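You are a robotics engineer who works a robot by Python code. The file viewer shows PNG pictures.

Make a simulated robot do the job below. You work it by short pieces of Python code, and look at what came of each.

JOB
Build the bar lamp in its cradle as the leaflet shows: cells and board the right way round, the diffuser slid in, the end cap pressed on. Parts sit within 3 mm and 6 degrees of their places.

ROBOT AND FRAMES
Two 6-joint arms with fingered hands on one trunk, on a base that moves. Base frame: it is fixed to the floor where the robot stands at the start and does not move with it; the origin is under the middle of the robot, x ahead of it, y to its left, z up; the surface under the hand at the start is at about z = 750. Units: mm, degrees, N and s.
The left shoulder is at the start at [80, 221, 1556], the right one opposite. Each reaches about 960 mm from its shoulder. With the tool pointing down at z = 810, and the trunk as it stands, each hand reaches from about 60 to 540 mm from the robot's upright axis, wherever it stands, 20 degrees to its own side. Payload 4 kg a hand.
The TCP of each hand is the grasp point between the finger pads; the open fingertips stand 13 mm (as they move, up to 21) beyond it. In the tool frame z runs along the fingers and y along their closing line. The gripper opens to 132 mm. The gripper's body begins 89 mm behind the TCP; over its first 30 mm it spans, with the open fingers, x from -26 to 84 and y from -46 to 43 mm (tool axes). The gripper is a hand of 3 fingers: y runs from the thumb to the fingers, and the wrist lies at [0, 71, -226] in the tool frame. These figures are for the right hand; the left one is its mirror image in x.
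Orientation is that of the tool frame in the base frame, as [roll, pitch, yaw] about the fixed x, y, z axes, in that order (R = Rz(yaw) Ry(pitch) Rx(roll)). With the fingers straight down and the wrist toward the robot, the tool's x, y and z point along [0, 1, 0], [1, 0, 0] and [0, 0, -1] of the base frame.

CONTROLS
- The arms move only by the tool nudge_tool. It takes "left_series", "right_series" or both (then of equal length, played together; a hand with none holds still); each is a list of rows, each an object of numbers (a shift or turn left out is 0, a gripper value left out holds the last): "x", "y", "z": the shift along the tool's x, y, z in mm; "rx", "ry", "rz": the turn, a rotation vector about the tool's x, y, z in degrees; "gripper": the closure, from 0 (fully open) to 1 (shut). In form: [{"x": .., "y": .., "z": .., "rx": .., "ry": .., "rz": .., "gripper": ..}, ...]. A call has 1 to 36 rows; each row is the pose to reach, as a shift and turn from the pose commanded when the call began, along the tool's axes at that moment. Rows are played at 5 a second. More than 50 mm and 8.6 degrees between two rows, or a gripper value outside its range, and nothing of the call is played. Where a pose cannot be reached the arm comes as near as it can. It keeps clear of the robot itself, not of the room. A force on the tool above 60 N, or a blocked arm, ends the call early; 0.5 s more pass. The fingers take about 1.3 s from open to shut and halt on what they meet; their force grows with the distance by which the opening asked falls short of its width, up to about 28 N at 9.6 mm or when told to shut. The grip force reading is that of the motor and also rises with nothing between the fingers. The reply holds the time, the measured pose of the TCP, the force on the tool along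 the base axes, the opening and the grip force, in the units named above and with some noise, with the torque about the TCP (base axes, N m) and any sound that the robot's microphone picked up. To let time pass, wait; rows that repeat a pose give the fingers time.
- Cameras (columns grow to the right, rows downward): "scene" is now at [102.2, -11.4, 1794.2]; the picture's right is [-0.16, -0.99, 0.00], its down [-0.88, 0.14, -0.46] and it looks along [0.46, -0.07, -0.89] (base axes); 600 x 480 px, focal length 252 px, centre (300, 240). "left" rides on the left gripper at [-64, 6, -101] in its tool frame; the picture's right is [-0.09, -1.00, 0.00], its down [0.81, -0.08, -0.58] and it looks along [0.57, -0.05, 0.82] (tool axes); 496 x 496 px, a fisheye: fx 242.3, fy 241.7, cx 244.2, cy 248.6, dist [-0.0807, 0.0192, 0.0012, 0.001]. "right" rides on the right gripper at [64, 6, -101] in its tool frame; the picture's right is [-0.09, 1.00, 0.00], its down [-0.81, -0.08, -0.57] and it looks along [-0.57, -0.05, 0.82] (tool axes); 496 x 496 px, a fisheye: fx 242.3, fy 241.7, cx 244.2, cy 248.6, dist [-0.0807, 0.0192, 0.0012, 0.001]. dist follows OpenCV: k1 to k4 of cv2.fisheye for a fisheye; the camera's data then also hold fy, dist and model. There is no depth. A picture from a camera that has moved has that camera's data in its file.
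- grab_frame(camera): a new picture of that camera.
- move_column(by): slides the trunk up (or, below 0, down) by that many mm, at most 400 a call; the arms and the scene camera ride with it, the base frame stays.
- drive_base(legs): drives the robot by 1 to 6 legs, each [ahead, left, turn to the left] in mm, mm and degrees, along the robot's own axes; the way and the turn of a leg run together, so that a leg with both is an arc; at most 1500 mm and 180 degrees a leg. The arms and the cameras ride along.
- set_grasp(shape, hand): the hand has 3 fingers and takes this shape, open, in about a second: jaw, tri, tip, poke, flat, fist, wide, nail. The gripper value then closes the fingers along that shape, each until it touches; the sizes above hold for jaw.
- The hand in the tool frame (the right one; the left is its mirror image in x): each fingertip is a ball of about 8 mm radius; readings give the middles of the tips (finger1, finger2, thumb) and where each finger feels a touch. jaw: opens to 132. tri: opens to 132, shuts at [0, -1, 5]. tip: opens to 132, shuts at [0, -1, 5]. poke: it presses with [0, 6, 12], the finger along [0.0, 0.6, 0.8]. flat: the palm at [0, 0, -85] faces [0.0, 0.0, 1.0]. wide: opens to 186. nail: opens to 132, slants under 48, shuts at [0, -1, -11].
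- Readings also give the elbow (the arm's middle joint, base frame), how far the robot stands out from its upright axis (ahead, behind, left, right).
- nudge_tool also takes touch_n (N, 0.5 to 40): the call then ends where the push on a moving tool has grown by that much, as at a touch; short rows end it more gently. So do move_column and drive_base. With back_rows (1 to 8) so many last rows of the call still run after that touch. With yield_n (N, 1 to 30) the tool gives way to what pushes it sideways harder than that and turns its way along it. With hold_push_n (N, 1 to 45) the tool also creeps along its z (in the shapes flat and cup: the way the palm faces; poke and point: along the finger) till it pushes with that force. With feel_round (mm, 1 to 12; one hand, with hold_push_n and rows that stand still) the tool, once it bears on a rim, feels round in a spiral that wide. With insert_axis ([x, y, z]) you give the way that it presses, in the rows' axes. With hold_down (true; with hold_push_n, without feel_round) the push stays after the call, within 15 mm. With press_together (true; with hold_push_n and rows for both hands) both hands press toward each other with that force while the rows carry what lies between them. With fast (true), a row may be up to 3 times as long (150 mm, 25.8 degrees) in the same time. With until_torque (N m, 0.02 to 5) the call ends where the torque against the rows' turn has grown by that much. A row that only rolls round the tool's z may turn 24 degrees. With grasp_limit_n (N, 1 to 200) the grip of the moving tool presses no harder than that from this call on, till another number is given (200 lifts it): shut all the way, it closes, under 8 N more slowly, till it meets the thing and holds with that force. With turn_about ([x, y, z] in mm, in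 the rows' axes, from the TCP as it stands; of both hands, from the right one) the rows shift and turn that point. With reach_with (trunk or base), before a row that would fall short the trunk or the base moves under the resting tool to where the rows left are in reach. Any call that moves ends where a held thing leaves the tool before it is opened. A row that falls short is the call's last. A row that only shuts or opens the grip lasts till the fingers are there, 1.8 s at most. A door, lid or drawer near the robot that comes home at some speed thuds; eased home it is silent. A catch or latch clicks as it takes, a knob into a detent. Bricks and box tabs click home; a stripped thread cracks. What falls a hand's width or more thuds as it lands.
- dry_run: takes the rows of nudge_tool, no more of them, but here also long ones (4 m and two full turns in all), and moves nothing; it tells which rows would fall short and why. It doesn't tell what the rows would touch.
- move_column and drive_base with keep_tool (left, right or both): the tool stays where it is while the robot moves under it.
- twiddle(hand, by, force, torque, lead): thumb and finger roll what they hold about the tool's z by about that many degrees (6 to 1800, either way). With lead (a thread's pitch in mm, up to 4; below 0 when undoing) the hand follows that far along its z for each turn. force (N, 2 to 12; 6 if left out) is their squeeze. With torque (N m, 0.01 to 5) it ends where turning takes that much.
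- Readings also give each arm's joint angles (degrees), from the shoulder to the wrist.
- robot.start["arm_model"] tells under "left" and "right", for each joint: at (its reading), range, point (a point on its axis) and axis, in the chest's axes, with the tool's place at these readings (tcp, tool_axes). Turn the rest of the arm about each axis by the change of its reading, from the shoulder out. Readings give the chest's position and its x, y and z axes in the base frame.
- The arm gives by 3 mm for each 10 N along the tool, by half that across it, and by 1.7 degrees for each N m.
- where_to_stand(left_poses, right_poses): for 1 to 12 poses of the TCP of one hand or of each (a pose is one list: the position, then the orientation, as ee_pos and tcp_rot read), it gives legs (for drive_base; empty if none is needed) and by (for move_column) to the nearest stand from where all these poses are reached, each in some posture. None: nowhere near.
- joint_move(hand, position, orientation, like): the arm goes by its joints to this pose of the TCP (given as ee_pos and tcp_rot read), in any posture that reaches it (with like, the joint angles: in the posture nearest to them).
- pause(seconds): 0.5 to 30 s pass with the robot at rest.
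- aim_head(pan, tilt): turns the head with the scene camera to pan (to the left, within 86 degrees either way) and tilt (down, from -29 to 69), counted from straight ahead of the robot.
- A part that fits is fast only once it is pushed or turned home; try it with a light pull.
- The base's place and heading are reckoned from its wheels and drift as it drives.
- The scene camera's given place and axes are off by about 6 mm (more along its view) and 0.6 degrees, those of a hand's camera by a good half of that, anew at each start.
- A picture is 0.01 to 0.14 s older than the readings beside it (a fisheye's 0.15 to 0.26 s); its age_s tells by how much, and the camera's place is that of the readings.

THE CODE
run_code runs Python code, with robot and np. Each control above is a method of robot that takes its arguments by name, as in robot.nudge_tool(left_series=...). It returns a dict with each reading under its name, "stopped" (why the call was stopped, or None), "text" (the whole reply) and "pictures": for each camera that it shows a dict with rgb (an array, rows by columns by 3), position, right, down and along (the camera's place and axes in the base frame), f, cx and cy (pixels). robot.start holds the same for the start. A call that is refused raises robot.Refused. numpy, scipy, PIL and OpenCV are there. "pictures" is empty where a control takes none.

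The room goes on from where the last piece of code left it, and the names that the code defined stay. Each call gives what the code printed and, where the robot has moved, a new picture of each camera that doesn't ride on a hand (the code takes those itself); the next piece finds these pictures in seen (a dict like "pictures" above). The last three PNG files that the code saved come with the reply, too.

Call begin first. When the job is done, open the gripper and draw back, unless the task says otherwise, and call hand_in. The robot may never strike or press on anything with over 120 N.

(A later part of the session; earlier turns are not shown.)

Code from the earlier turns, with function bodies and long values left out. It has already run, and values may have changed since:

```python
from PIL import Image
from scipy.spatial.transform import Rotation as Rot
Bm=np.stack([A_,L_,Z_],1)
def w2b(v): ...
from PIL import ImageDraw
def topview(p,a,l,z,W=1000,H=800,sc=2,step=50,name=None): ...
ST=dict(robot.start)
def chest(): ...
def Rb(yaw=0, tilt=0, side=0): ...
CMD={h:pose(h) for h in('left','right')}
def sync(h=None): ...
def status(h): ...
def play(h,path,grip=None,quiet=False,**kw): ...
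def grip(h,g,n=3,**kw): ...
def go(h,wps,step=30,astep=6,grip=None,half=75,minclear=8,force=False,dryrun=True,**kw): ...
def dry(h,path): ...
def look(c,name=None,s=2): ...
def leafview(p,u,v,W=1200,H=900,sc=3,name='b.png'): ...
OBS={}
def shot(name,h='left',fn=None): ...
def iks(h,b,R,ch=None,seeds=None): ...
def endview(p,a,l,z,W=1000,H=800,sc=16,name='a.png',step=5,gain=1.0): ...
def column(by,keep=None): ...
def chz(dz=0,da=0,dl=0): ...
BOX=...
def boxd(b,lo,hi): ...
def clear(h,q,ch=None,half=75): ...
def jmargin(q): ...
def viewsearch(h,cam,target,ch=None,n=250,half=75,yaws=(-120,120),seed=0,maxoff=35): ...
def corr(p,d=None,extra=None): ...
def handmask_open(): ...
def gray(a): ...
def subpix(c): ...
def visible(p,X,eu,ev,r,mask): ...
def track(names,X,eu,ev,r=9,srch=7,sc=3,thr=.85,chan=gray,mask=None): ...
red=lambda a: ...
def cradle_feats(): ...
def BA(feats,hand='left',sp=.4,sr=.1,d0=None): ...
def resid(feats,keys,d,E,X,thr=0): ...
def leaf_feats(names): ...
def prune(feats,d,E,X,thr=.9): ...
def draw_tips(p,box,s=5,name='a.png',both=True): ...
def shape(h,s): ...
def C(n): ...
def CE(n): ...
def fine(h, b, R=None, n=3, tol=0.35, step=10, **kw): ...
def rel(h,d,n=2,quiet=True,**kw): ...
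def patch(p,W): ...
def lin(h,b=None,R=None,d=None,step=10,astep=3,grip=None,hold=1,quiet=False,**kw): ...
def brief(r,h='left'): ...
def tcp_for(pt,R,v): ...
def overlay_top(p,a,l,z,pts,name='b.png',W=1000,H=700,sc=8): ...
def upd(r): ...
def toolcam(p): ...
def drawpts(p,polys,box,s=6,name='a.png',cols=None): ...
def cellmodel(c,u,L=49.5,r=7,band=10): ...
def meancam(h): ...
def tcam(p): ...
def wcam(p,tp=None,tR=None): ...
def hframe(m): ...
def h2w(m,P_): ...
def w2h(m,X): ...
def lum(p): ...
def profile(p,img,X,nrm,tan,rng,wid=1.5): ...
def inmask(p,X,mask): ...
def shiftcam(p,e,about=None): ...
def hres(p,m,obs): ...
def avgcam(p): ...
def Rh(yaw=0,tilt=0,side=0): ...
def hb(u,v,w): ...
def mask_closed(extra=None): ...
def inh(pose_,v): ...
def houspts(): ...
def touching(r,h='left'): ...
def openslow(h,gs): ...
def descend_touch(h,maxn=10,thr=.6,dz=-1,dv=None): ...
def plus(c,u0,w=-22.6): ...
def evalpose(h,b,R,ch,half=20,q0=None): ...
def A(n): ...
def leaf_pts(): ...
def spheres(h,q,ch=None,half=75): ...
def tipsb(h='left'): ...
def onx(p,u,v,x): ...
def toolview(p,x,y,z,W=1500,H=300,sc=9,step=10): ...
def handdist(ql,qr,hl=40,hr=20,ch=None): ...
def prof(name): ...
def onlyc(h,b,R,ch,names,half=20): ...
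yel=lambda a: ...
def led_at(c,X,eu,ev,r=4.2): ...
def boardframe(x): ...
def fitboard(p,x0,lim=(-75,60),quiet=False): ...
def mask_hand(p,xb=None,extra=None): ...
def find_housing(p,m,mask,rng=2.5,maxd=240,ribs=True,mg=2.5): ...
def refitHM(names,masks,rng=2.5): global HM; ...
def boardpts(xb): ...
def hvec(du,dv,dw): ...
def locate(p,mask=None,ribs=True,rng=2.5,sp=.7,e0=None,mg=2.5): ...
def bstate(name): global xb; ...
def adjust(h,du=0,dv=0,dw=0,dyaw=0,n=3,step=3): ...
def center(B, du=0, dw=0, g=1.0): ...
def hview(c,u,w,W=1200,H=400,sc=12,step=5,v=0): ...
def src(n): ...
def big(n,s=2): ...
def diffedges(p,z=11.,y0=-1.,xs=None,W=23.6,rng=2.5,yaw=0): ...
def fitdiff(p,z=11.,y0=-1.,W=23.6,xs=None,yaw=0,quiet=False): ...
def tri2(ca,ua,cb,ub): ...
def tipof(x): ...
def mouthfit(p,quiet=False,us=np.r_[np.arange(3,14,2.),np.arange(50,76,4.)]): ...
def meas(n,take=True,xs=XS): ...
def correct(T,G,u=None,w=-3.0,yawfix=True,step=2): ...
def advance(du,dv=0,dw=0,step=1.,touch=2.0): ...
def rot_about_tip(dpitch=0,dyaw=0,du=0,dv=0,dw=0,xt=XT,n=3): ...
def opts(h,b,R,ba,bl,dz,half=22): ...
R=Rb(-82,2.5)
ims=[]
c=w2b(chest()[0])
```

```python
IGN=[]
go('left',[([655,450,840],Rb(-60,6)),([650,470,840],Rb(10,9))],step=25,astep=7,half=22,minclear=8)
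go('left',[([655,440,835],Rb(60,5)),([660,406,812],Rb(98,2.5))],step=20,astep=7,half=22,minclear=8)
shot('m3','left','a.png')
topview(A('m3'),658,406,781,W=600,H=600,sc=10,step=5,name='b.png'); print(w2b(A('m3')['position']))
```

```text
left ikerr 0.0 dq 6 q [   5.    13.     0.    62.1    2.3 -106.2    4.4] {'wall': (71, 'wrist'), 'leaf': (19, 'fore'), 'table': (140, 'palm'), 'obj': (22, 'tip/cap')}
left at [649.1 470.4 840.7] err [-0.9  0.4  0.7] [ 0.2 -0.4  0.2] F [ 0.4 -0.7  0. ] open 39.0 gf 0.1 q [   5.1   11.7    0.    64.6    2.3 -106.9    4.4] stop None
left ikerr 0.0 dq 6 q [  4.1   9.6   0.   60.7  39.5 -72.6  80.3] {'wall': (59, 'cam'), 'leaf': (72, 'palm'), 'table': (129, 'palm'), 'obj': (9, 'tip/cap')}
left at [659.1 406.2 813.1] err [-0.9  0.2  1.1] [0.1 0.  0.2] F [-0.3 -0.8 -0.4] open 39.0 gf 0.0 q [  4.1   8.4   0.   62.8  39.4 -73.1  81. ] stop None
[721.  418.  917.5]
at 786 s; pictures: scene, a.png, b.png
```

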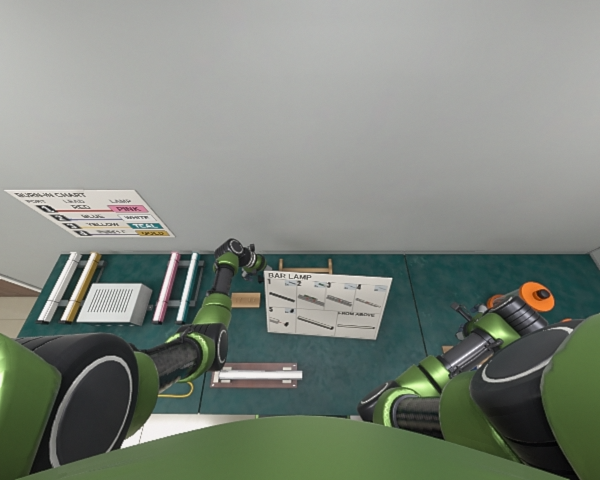

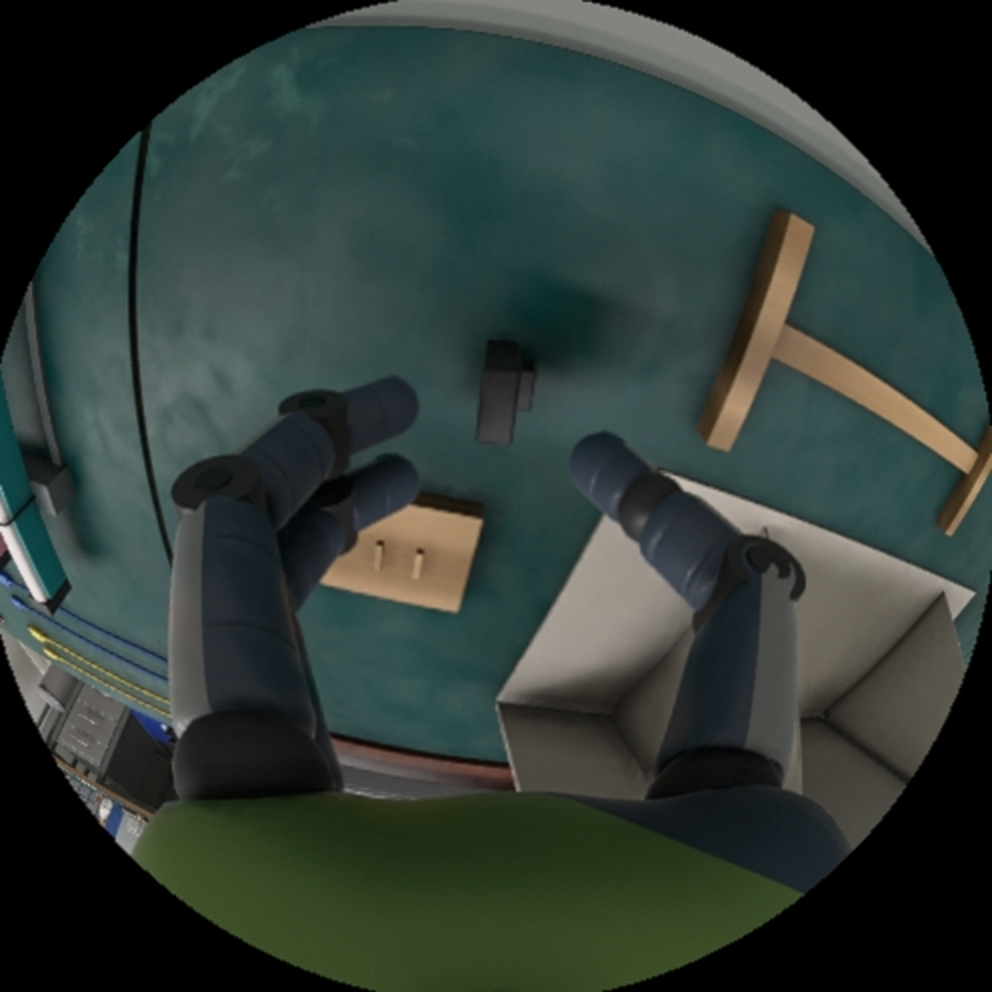

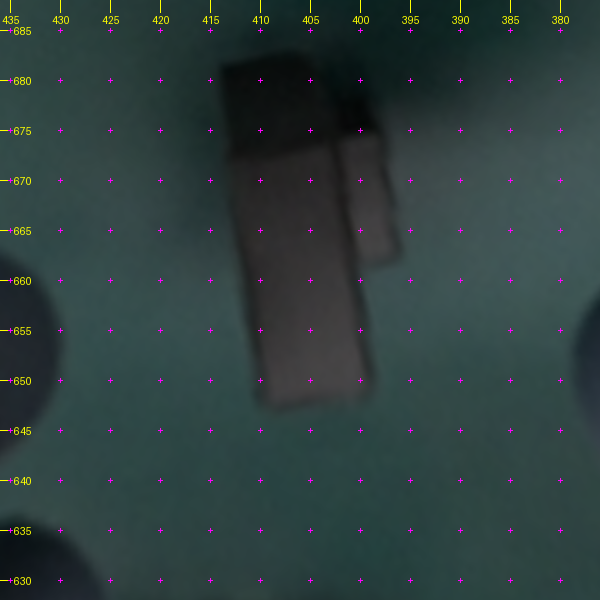

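```python
IGN=['cap']
R=Rb(98,2.5)
grip('left',.81,n=4,quiet=True)
b=tcp_for([660.1,406.2,776],R,[0,-.3,4.7]); print(b)
go('left',[(b+[.9,-.2,12],R)],step=8,half=14,minclear=5)
r=lin('left',b+[.9,-.2,-1.0],R,step=3,touch_n=2.5); print(tipsb())
shot('m4','left','a.png')
toolview(OBS['m4'],0,0,0,W=900,H=700,sc=16,step=5).save('b.png')
```

```text
[660.1 406.3 780.7]
left ikerr 0.0 dq 3 q [  4.1  11.7   0.   54.2  40.5 -69.3  77.3] {'wall': (58, 'cam'), 'leaf': (73, 'palm'), 'table': (110, 'palm'), 'obj': (33, 'tip/tray')}
left at [660.6 406.4 794.8] err [-0.3  0.3  2.1] [0.1 0.1 0.2] F [-0.8  0.5 -0.3] open 26.7 gf 0.0 q [  4.1  10.6   0.   56.5  40.2 -69.9  78.2] stop None
left at [659.6 407.2 781.2] err [-1.4  1.1  1.5] [0.1 0.  0.2] F [ 0.1 -0.1  0.5] open 26.7 gf 0.1 q [  4.2  12.    0.   51.8  41.  -67.5  75.8] stop None
[[667.8 429.4 777.5]
 [643.9 427.  777.6]
 [662.8 385.7 775.2]]
at 791 s; pictures: scene, a.png, b.png
```

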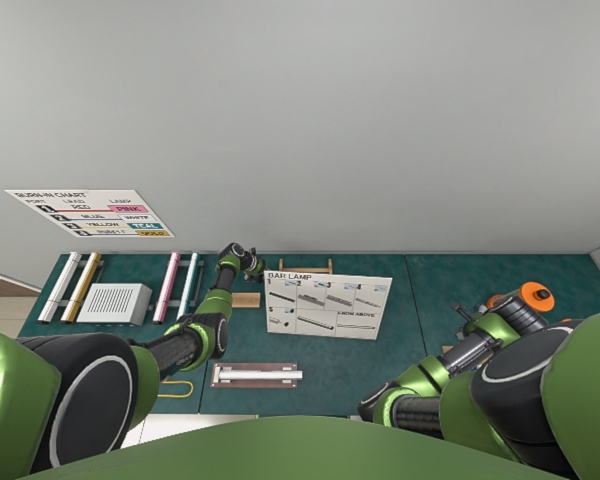

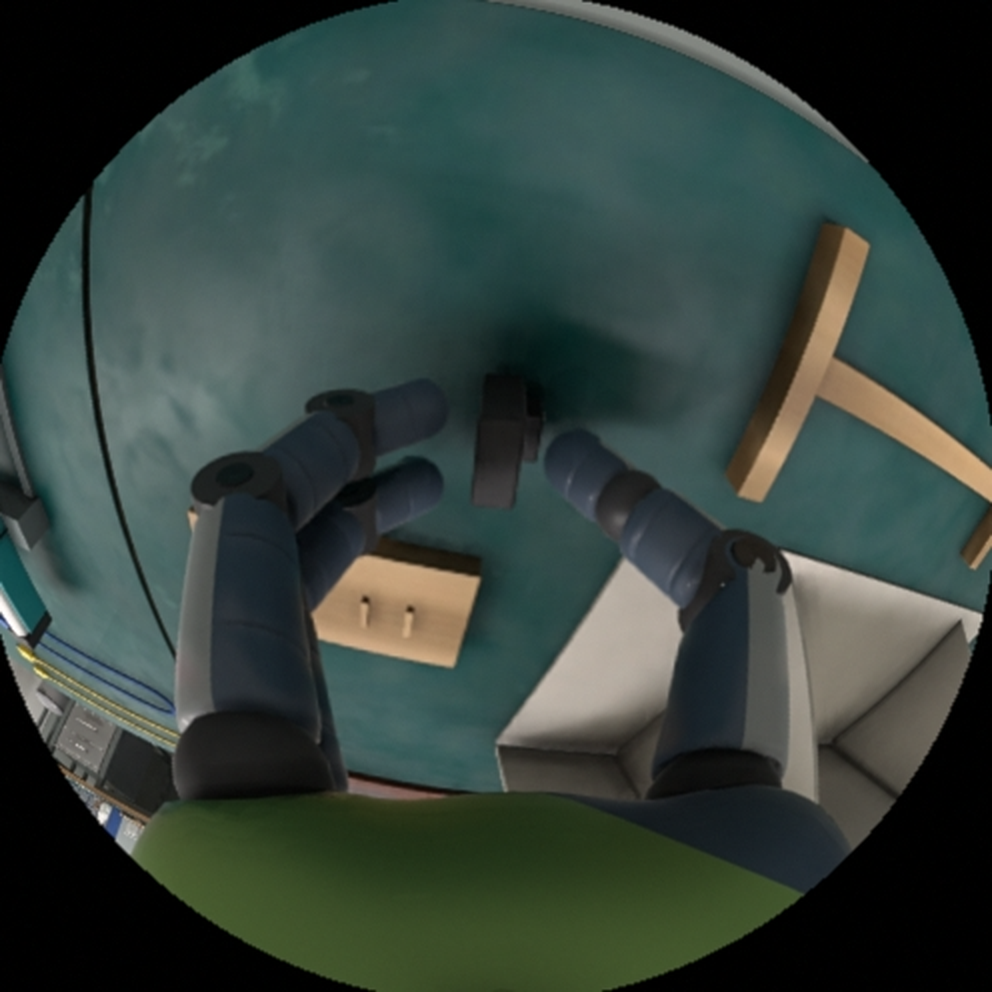

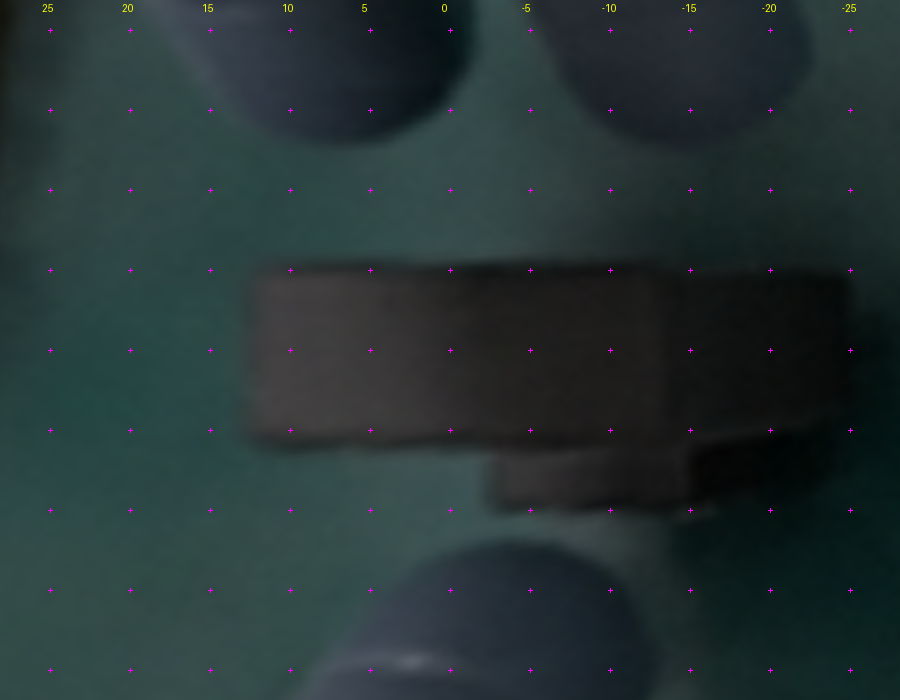

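```python
rel('left',[0.3,0,-1],n=3)
r=play('left',[CMD['left']]*10,grip=1.0,grasp_limit_n=4); brief(r)
shot('m5'); 
r=lin('left',d=[0,0,8],step=2,hold=2); brief(r)
shot('m6','left','a.png')
Image.fromarray(np.hstack([np.array(toolview(OBS[n],-5,0,0,W=750,H=600,sc=14,step=5)) for n in('m5','m6')])).save('b.png')
```

```text
left at [661.  406.6 780.4] err [-0.3  0.5  1.7] [0.1 0.  0.2] F [-0.2  0.3  0.7] open 8.8 gf 4.1 q [  4.1  12.2   0.   51.4  41.1 -67.3  75.7] stop None
[661.  406.6 780.4] F [-0.2  0.3  0.7] T [0.02, 0.02, -0.03] {'mean force': [0.06, -0.14, -0.03], 'opening': 8.8, 'grip_force': 4.1, 'fingertips': [[-11.9, 12.1, 5.0], [12.3, 12.4, 5.3], [-0.2, -12.9, 3.6]], 'touch': [[-11.3, 6.1, 5.1], [11.8, 5.2, 4.8], [0.7, -6.0, 4.5]]} {"left joints allow a turn about the tool's z of": [60.0, -70.0]} None
left at [660.1 405.9 788.3] err [-1.2 -0.1  1.6] [0.1 0.  0.2] F [0.9 0.1 0.4] open 8.8 gf 3.7 q [  4.2  11.2   0.   54.3  40.6 -68.7  77. ] stop None
[660.1 405.9 788.3] F [0.9 0.1 0.4] T [0.02, 0.01, 0.0] {'mean force': [-0.13, -0.2, -0.28], 'opening': 8.8, 'grip_force': 3.7, 'fingertips': [[-11.9, 12.1, 5.0], [12.3, 12.4, 5.3], [-0.2, -12.9, 3.6]], 'touch': [[-11.3, 5.4, 4.7], [11.8, 6.0, 4.7], [0.2, -5.9, 3.7]]} {"left joints allow a turn about the tool's z of": [70.0, -70.0]} None
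at 798 s; pictures: scene, a.png, b.png
```

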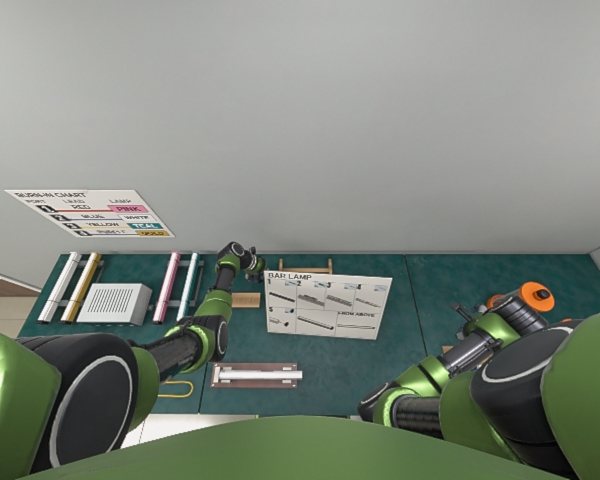

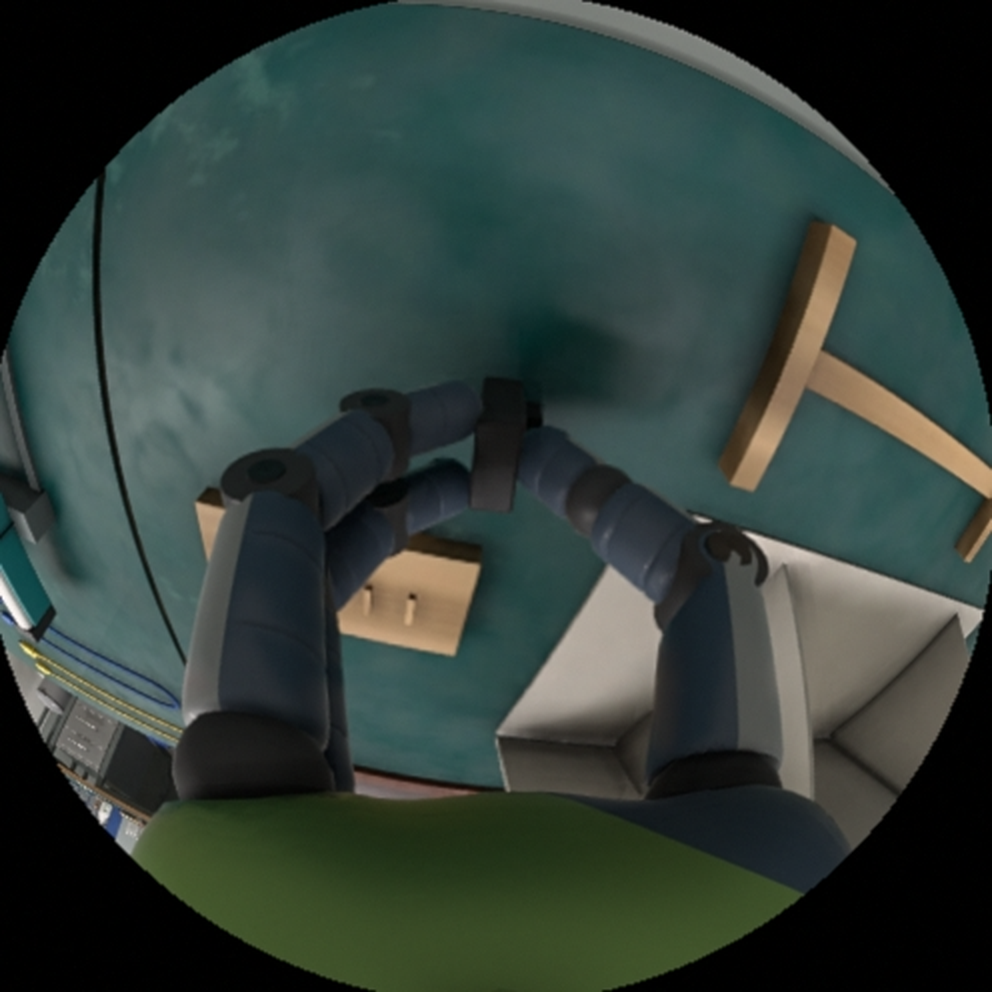

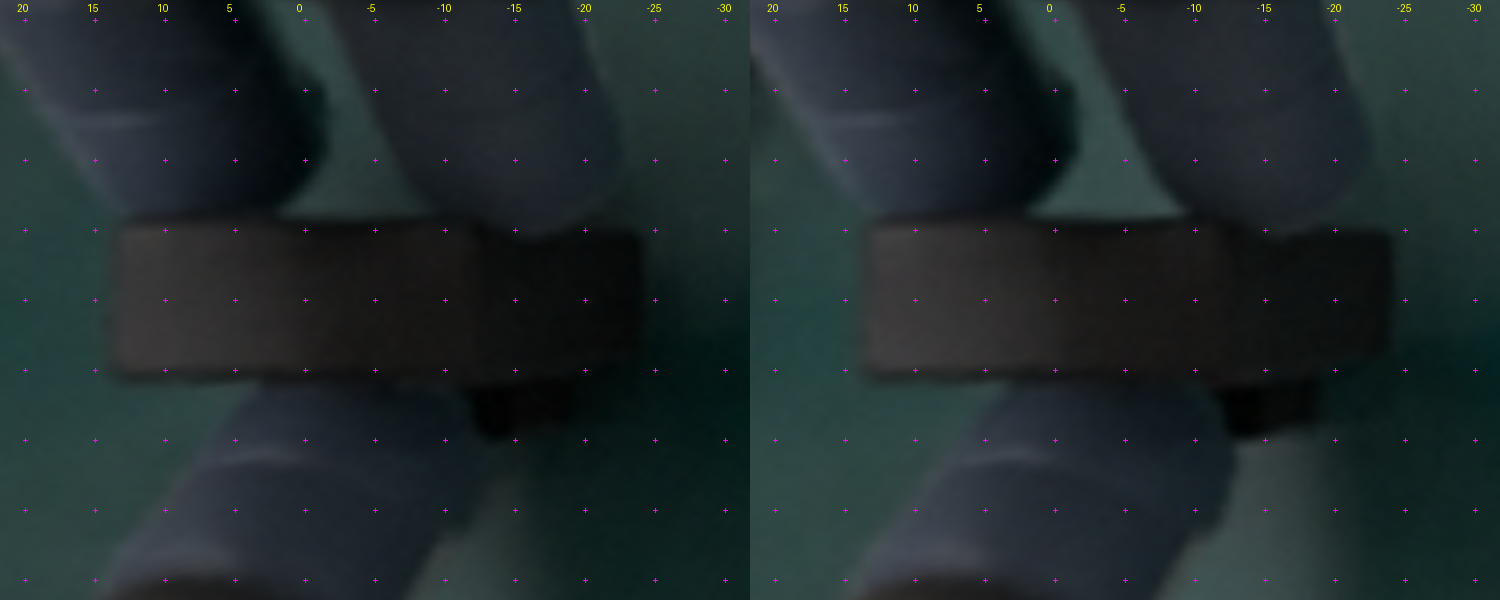

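```python
BOX.pop('cap',None); IGN=[]
go('left',[([655,420,835],Rb(98,3)),([590,495,868],Rb(60,10))],step=18,astep=6,half=12,minclear=8)
r=upd(robot.drive_base(legs=[[-220,0,0]])); sync(); print(r['stopped'],w2b(chest()[0])); status('left')
go('left',[([320,470,868],Rb(0,16))],step=18,astep=6,half=12,minclear=8)
r=upd(robot.drive_base(legs=[[0,-245,0]])); sync(); print(r['stopped'],ST['robot x, y, heading'],w2b(chest()[0])); status('left'); status('right')
shot('n0','left','a.png'); brief(ST)
```

```text
left ikerr 0.0 dq 5 q [  13.2   -0.2    0.    83.5   21.8 -104.2   47.7] {'wall': (58, 'cam'), 'leaf': (68, 'palm'), 'table': (109, 'palm'), 'obj': (33, 'tip/tray')}
left at [587.3 495.2 869.8] err [-2.7  0.2  1.8] [-0.2 -0.1  0.2] F [ 0.1 -0.   0.1] open 8.8 gf 4.2 q [  13.5   -1.     0.    84.9   21.9 -104.5   47.7] stop None
None [ -56.5  208.  1553.7]
left at [364.  493.3 869.6] err [0. 0. 0.] [0. 0. 0.] F [ 1.   0.2 -0.2] open 8.8 gf 4.1 q [  13.5   -1.1    0.    84.9   21.9 -104.6   47.7] stop None
left ikerr 0.0 dq 5 q [   6.6   -9.6    0.    93.3   -3.2 -107.8   -7.6] {'wall': (373, 'cam'), 'leaf': (153, 'cam'), 'table': (181, 'palm'), 'obj': (47, 'tip/housing')}
left at [320.9 470.4 867.3] err [ 0.9  0.4 -0.7] [ 0.   0.1 -0.1] F [ 0.1 -0.2 -0.4] open 8.8 gf 4.2 q [   6.7  -10.4    0.    94.5   -3.2 -107.9   -7.8] stop None
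None [-68.0, -1.9, -35.8] [ -49.2  -48.3 1554.8]
left at [324.2 220.2 868.5] err [0. 0. 0.] [0. 0. 0.] F [-0.1 -0.5  0.1] open 8.8 gf 3.7 q [   7.1  -10.4    0.    94.3   -3.3 -107.7   -8.1] stop None
right at [ 236.  -545.6 1001.4] err [0. 0. 0.] [0. 0. 0.] F [ 0.4 -1.   0.4] open 38.9 gf 0.1 q [  57.   -14.5    0.   119.4   -1.5 -111.6  -11.7] stop None
[323.8 222.8 867.7] F [-0.2 -0.6 -0.5] T [-0.02, 0.02, 0.02] {'mean force': [0.06, -0.1, 0.21], 'opening': 8.8, 'grip_force': 4.1, 'fingertips': [[-11.9, 12.1, 5.0], [12.3, 12.4, 5.3], [-0.2, -12.9, 3.6]], 'touch': [[-11.5, 5.8, 4.8], [12.1, 6.2, 6.0], [0.8, -5.8, 3.8]]} {} None
at 808 s; pictures: scene, a.png
```

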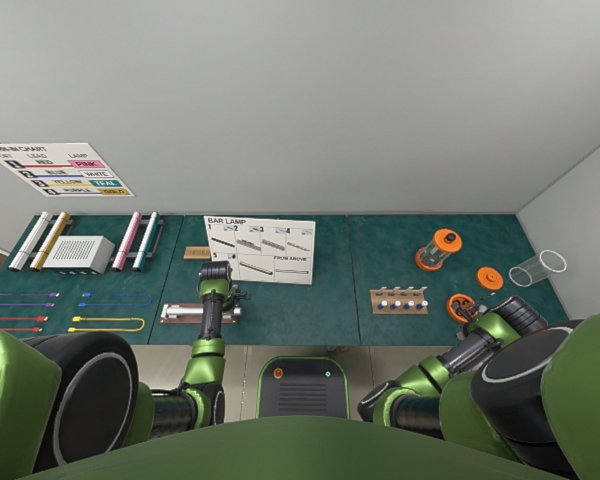

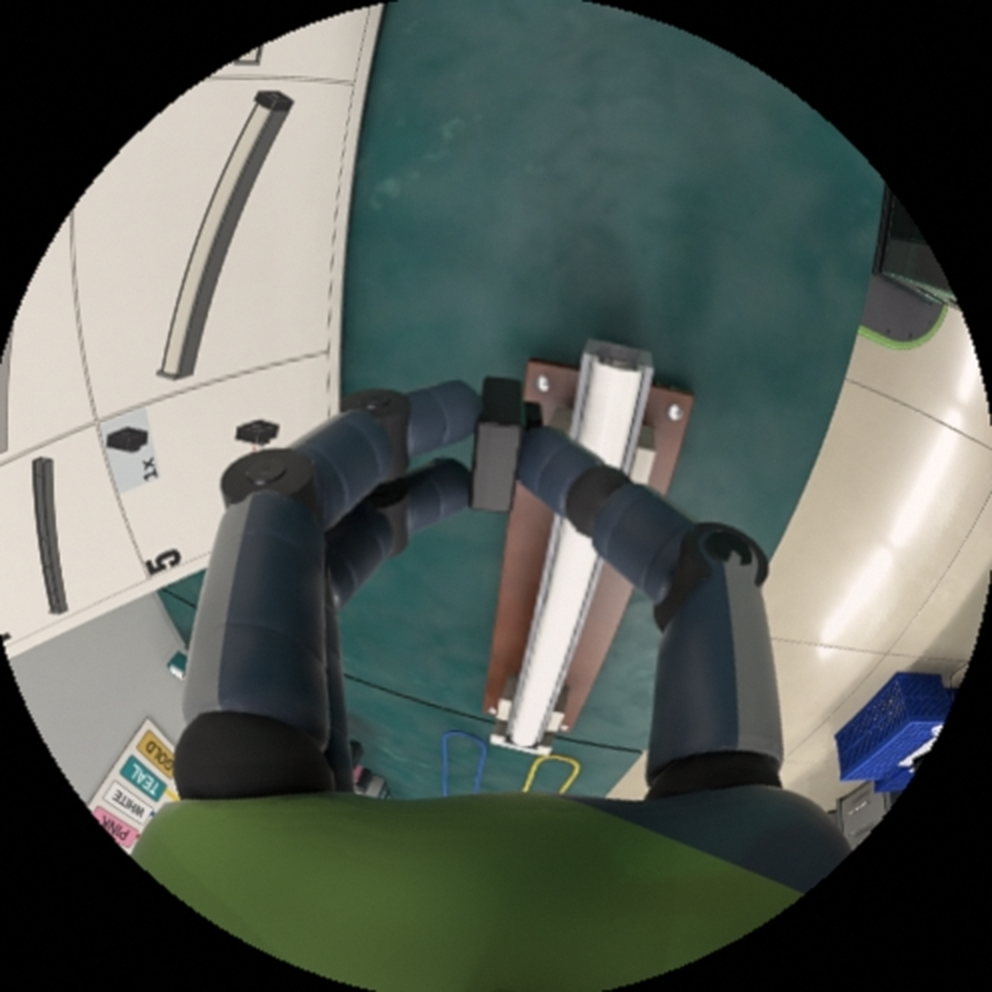

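```python
hview(A('n0'),40,0,W=1400,H=400,sc=8,step=10).save('b.png')
R=Rb(-89.1,2.5)
go('left',[([305,150,845],Rb(-45,8)),([297,125,805],R)],step=18,astep=6,half=12,minclear=8)
lin('left',[297,125,786],R,step=5)
r=descend_touch('left',maxn=9,thr=.8)
shot('n1','left','a.png')
```

```text
left ikerr 0.0 dq 4 q [-24.2  -7.8   0.   79.3 -33.6 -89.3 -59.9] {'wall': (426, 'wrist'), 'leaf': (122, 'tip'), 'table': (122, 'palm'), 'obj': (28, 'fing/housing')}
left at [296.9 127.5 804.2] err [-0.1  2.5 -0.8] [-0.1 -0.   0.3] F [ 0.  -0.5 -0.5] open 8.7 gf 4.0 q [-23.9  -8.5   0.   80.  -33.6 -89.1 -59.8] stop None
left at [297.9 128.  786.1] err [0.9 3.  0.1] [-0.1 -0.1  0.3] F [0.6 0.2 0.4] open 8.7 gf 3.9 q [-23.8  -7.2   0.   75.4 -33.7 -86.3 -57.9] stop None
0 [296.8 127.7 783.3] [-0.2 -0.2  0.4] [[-11.1, 4.8, 5.7], [11.6, 6.0, 4.7], [-0.2, -5.6, 3.8]]
1 [296.6 127.3 782.9] [-0.2  0.  -0. ] [[-11.0, 5.9, 5.0], [11.9, 5.7, 4.5], [0.1, -5.6, 3.9]]
2 [297.2 127.8 782.4] [-0.  -0.1 -0.2] [[-11.7, 5.3, 4.8], [12.1, 6.4, 5.4], [-0.2, -5.6, 4.2]]
3 [296.6 127.4 781.7] [-0.2  0.4 -0.1] [[-10.4, 6.0, 4.5], [11.9, 6.4, 4.5], [0.3, -5.1, 3.6]]
4 [298.6 126.6 780.9] [ 0.1  0.2 -0.2] [[-11.4, 5.9, 5.4], [11.9, 6.2, 4.8], [0.6, -5.3, 3.0]]
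5 [297.6 128.6 780.2] [-0.   0.4  1.4] [[-11.6, 6.2, 5.6], [12.4, 6.0, 4.7], [-0.2, -5.7, 3.8]]
at 820 s; pictures: scene, b.png, a.png
```

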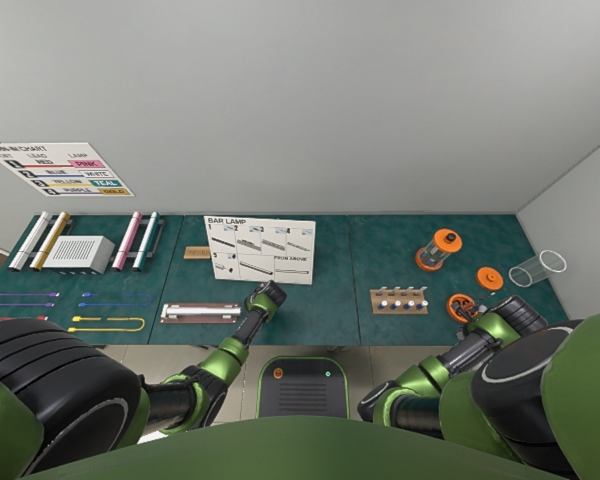

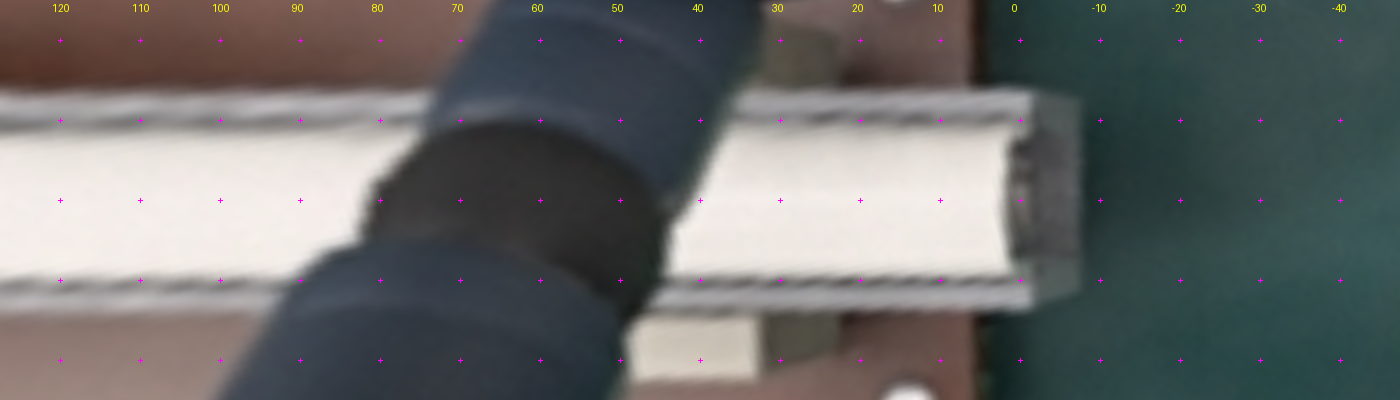

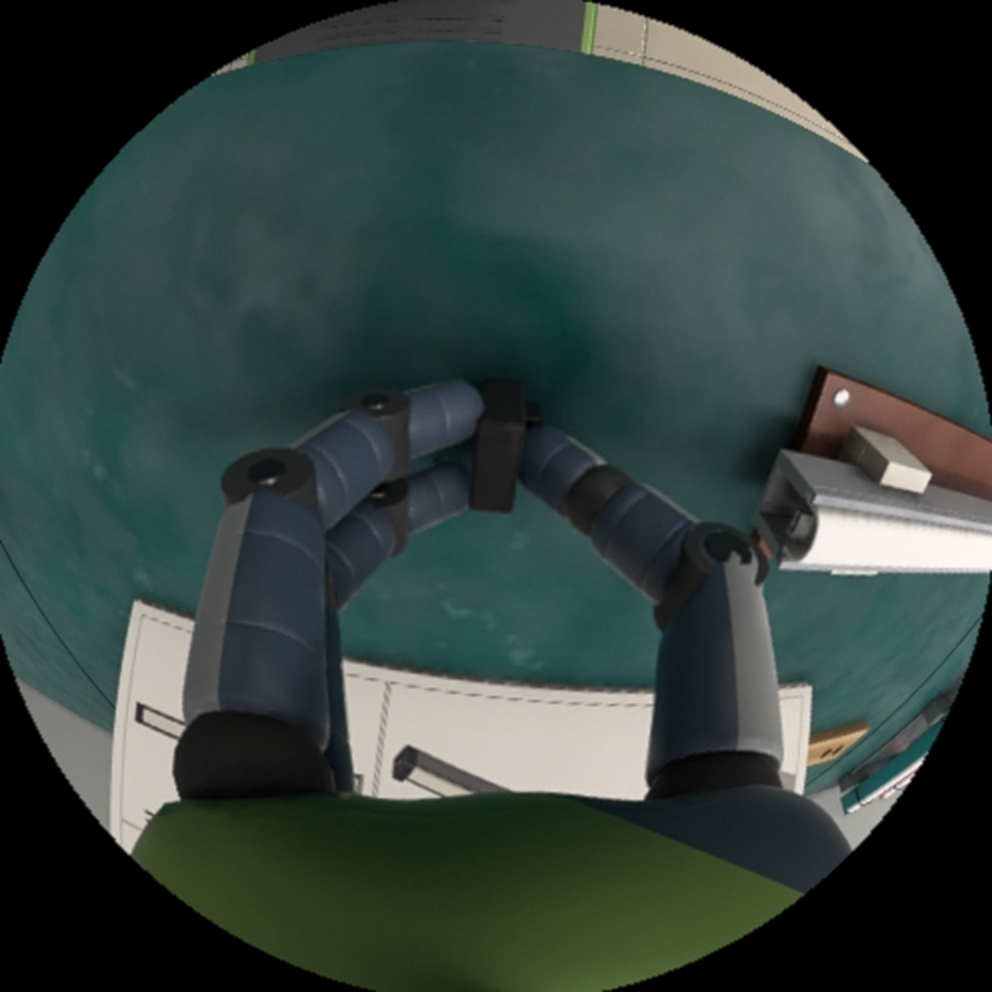

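```python
rel('left',[0,0,.4],n=2)
openslow('left',[.93,.91,.89,.86,.83,.8,.77,.74,.74])
lin('left',d=[0,0,32],step=6,quiet=True)
shot('n2','left','a.png')
BOX['cap']=([282,120,750],[312,142,782])
go('left',[([362,150,830],Rb(-89.1,2.5))],step=15,half=20,minclear=5)
shot('n3','left')
Image.fromarray(np.vstack([np.array(topview(A(n),297,170,781,W=1400,H=450,sc=10,step=5)) for n in('n2','n3')])).save('b.png')
print(w2b(A('n2')['position']),w2b(A('n3')['position']))
```

```text
[297.3 128.3 779.7] F [ 0.1 -0.  -0.5] T [0.05, 0.03, -0.02] {'mean force': [0.1, 0.12, 0.27], 'opening': 32.6, 'grip_force': 0.1, 'fingertips': [[-11.6, 25.5, 6.5], [11.7, 24.6, 6.1], [0.0, -24.9, 2.7]]} {"left joints allow a turn about the tool's z of": [90.0, -250.0]} None
left ikerr 0.0 dq 2 q [-16.1  -1.3   0.   77.5 -35.7 -88.7 -68.9] {'wall': (397, 'wrist'), 'leaf': (78, 'tip'), 'table': (130, 'palm'), 'obj': (15, 'tip/cap')}
left at [362.1 152.3 828.8] err [ 0.1  2.3 -1.2] [-0.1 -0.   0.3] F [-0.9 -0.2  0.4] open 32.5 gf 0.1 q [-15.9  -2.    0.   78.1 -35.6 -88.5 -68.7] stop None
[233.7 122.6 916. ] [299.5 147.3 933.2]
at 828 s; pictures: scene, a.png, b.png
```

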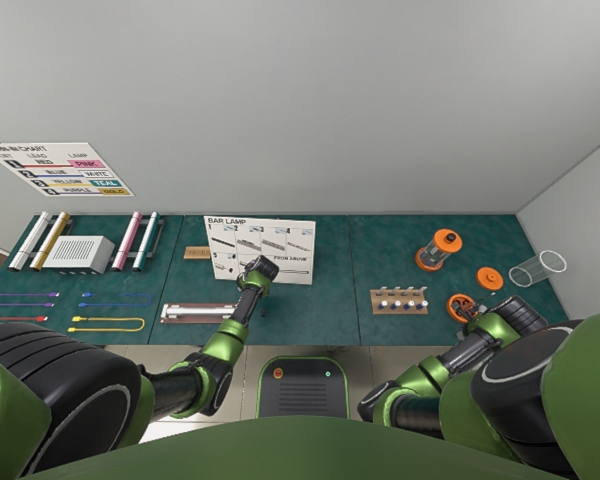

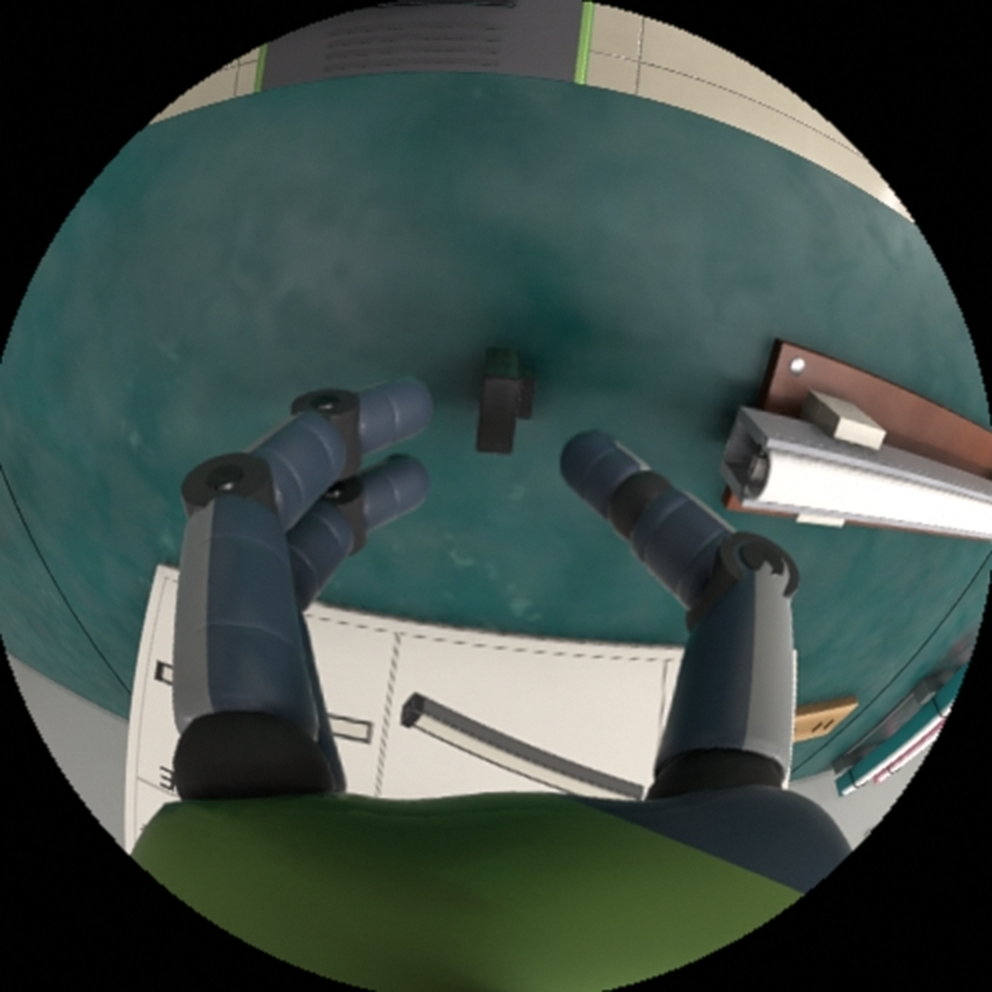

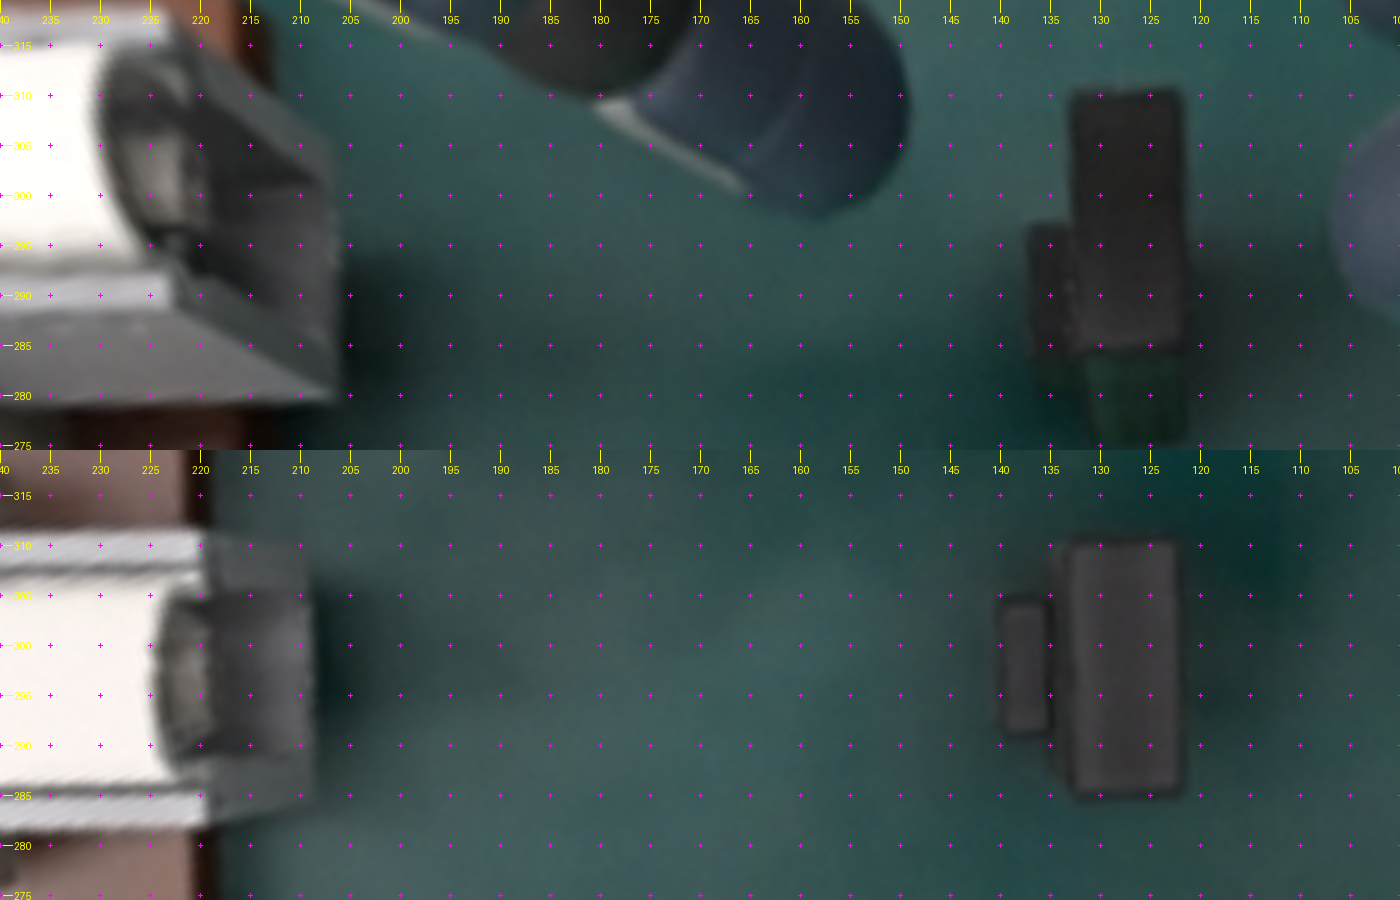

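```python
def Rc(yaw,side,tilt=1.8):
    R0=np.array([[0,1,0],[1,0,0],[0,0,-1.]]).T
    return Bm@Rot.from_euler('z',yaw,degrees=True).as_matrix()@Rot.from_euler('x',side,degrees=True).as_matrix()@Rot.from_euler('y',-tilt,degrees=True).as_matrix()@R0
RC=Rc(180.7,-58); print(w2b(RC[:,0]),w2b(RC[:,1]),w2b(RC[:,2]))
BOX['cap']=([284,121,750],[311,140,782])
bg=tcp_for([297.7,127.5,770.4],RC,[0,-.3,4.7]); print(bg)
c=w2b(chest()[0])
for dz in(-50,-70,-90):
    for b in(bg,bg-40*w2b(RC[:,2]),bg+[-1,76,18]):
        print(dz,opts('left',b,RC,c[0],c[1],dz,half=22)[-1:])
go('left',[([320,110,905],Rb(-110,2.5,-10))],step=20,half=20,minclear=8)
column(-70)
```

```text
[ 0.  -0.5 -0.8] [-1. -0.  0.] [-0.   0.8 -0.5]
[297.6 123.5 772.9]
-50 [([-51, 7, 0, 44, -66, -81, -121], 32, {'obj': (-2, 'tip/cap')})]
-50 [([-54, 9, 0, 47, -64, -85, -124], 30, {'obj': (19, 'tip/cap')})]
-50 [([-41, -5, 0, 63, -70, -75, -130], 40, {'obj': (-4, 'tip/housing')})]
-70 [([-51, 4, 0, 53, -65, -83, -126], 32, {'obj': (-2, 'tip/cap')})]
-70 [([-54, 6, 0, 55, -63, -87, -128], 28, {'obj': (19, 'tip/cap')})]
-70 [([-41, -7, 0, 69, -69, -77, -134], 38, {'obj': (-4, 'tip/housing')})]
-90 [([-51, 1, 0, 60, -65, -85, -130], 30, {'obj': (-2, 'tip/cap')})]
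-90 [([-54, 4, 0, 62, -63, -89, -132], 26, {'obj': (19, 'tip/cap')})]
-90 [([-41, -9, 0, 75, -68, -78, -138], 34, {'obj': (-4, 'tip/housing')})]
left ikerr 0.0 dq 5 q [-25.4  -5.3   0.   94.  -37.2 -99.5 -92. ] {'wall': (399, 'wrist'), 'leaf': (83, 'tip'), 'table': (152, 'palm'), 'obj': (50, 'tip/cap')}
left at [320.4 113.7 904.4] err [ 0.4  3.7 -0.6] [-0.3 -0.3  0.1] F [-0.2  0.5  0.6] open 32.5 gf 0.0 q [-25.2  -6.2   0.   94.8 -37.1 -98.9 -91.8] stop None
chest z 1483.6 None
left at [320.4 113.6 834.2] err [0. 0. 0.] [0. 0. 0.] F [0.2 0.  0.6] open 32.5 gf 0.1 q [-25.1  -6.2   0.   94.7 -37.1 -99.  -91.9] stop None
right at [ 236.4 -540.9  933.4] err [0. 0. 0.] [0. 0. 0.] F [-0.4  0.1 -0.5] open 38.9 gf 0.1 q [  57.2  -14.3    0.   119.    -1.5 -111.4  -11.9] stop None
at 832 s; pictures: scene
```

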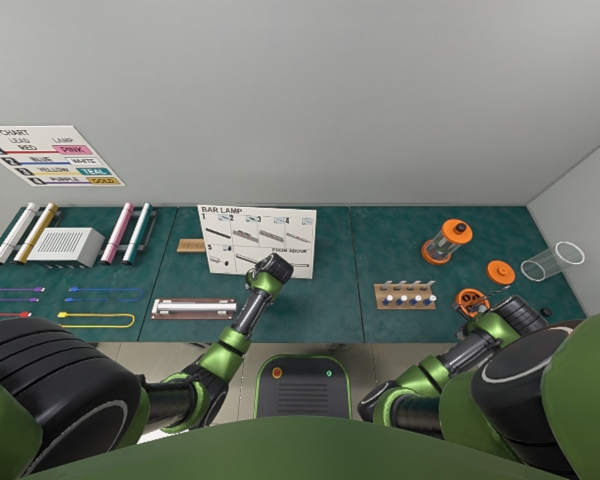

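```python
go('left',[([305,85,838],Rc(-150,-30)),([298,78,822],RC)],step=20,astep=5,half=22,minclear=10,grip=.69)
go('left',[(bg-38*w2b(RC[:,2])+[0,0,2],RC)],step=8,half=22,minclear=8)
shot('o0','left','a.png'); print(w2b(A('o0')['position']),ST['left_opening'])
topview(A('o0'),297,170,781,W=1400,H=450,sc=10,step=5,name='b.png')
```

```text
left ikerr 0.0 dq 3 q [ -55.3    4.7    0.    61.8  -62.5  -90.7 -132.6] {'wall': (421, 'palm'), 'leaf': (96, 'fing'), 'table': (85, 'palm'), 'obj': (38, 'tip/cap')}
left at [297.5  77.3 823.6] err [-0.5 -0.7  1.6] [-0.3 -0.2  0.1] F [-0.3 -1.  -0.4] open 39.4 gf 0.0 q [ -55.8    4.2    0.    62.8  -62.5  -91.2 -132.4] stop None
left ikerr 0.0 dq 2 q [ -53.9    5.9    0.    55.   -63.2  -87.  -128.1] {'wall': (445, 'fing'), 'leaf': (82, 'fing'), 'table': (58, 'palm'), 'obj': (17, 'tip/cap')}
left at [299.9  89.  796.5] err [ 0.7 -2.4  1.5] [-0.1 -0.   0.1] F [1.  0.4 0.3] open 39.4 gf 0.1 q [ -54.5    5.6    0.    55.7  -63.1  -87.6 -128. ] stop None
[295.5  34.5 904.7] 39.4
at 839 s; pictures: scene, a.png, b.png
```

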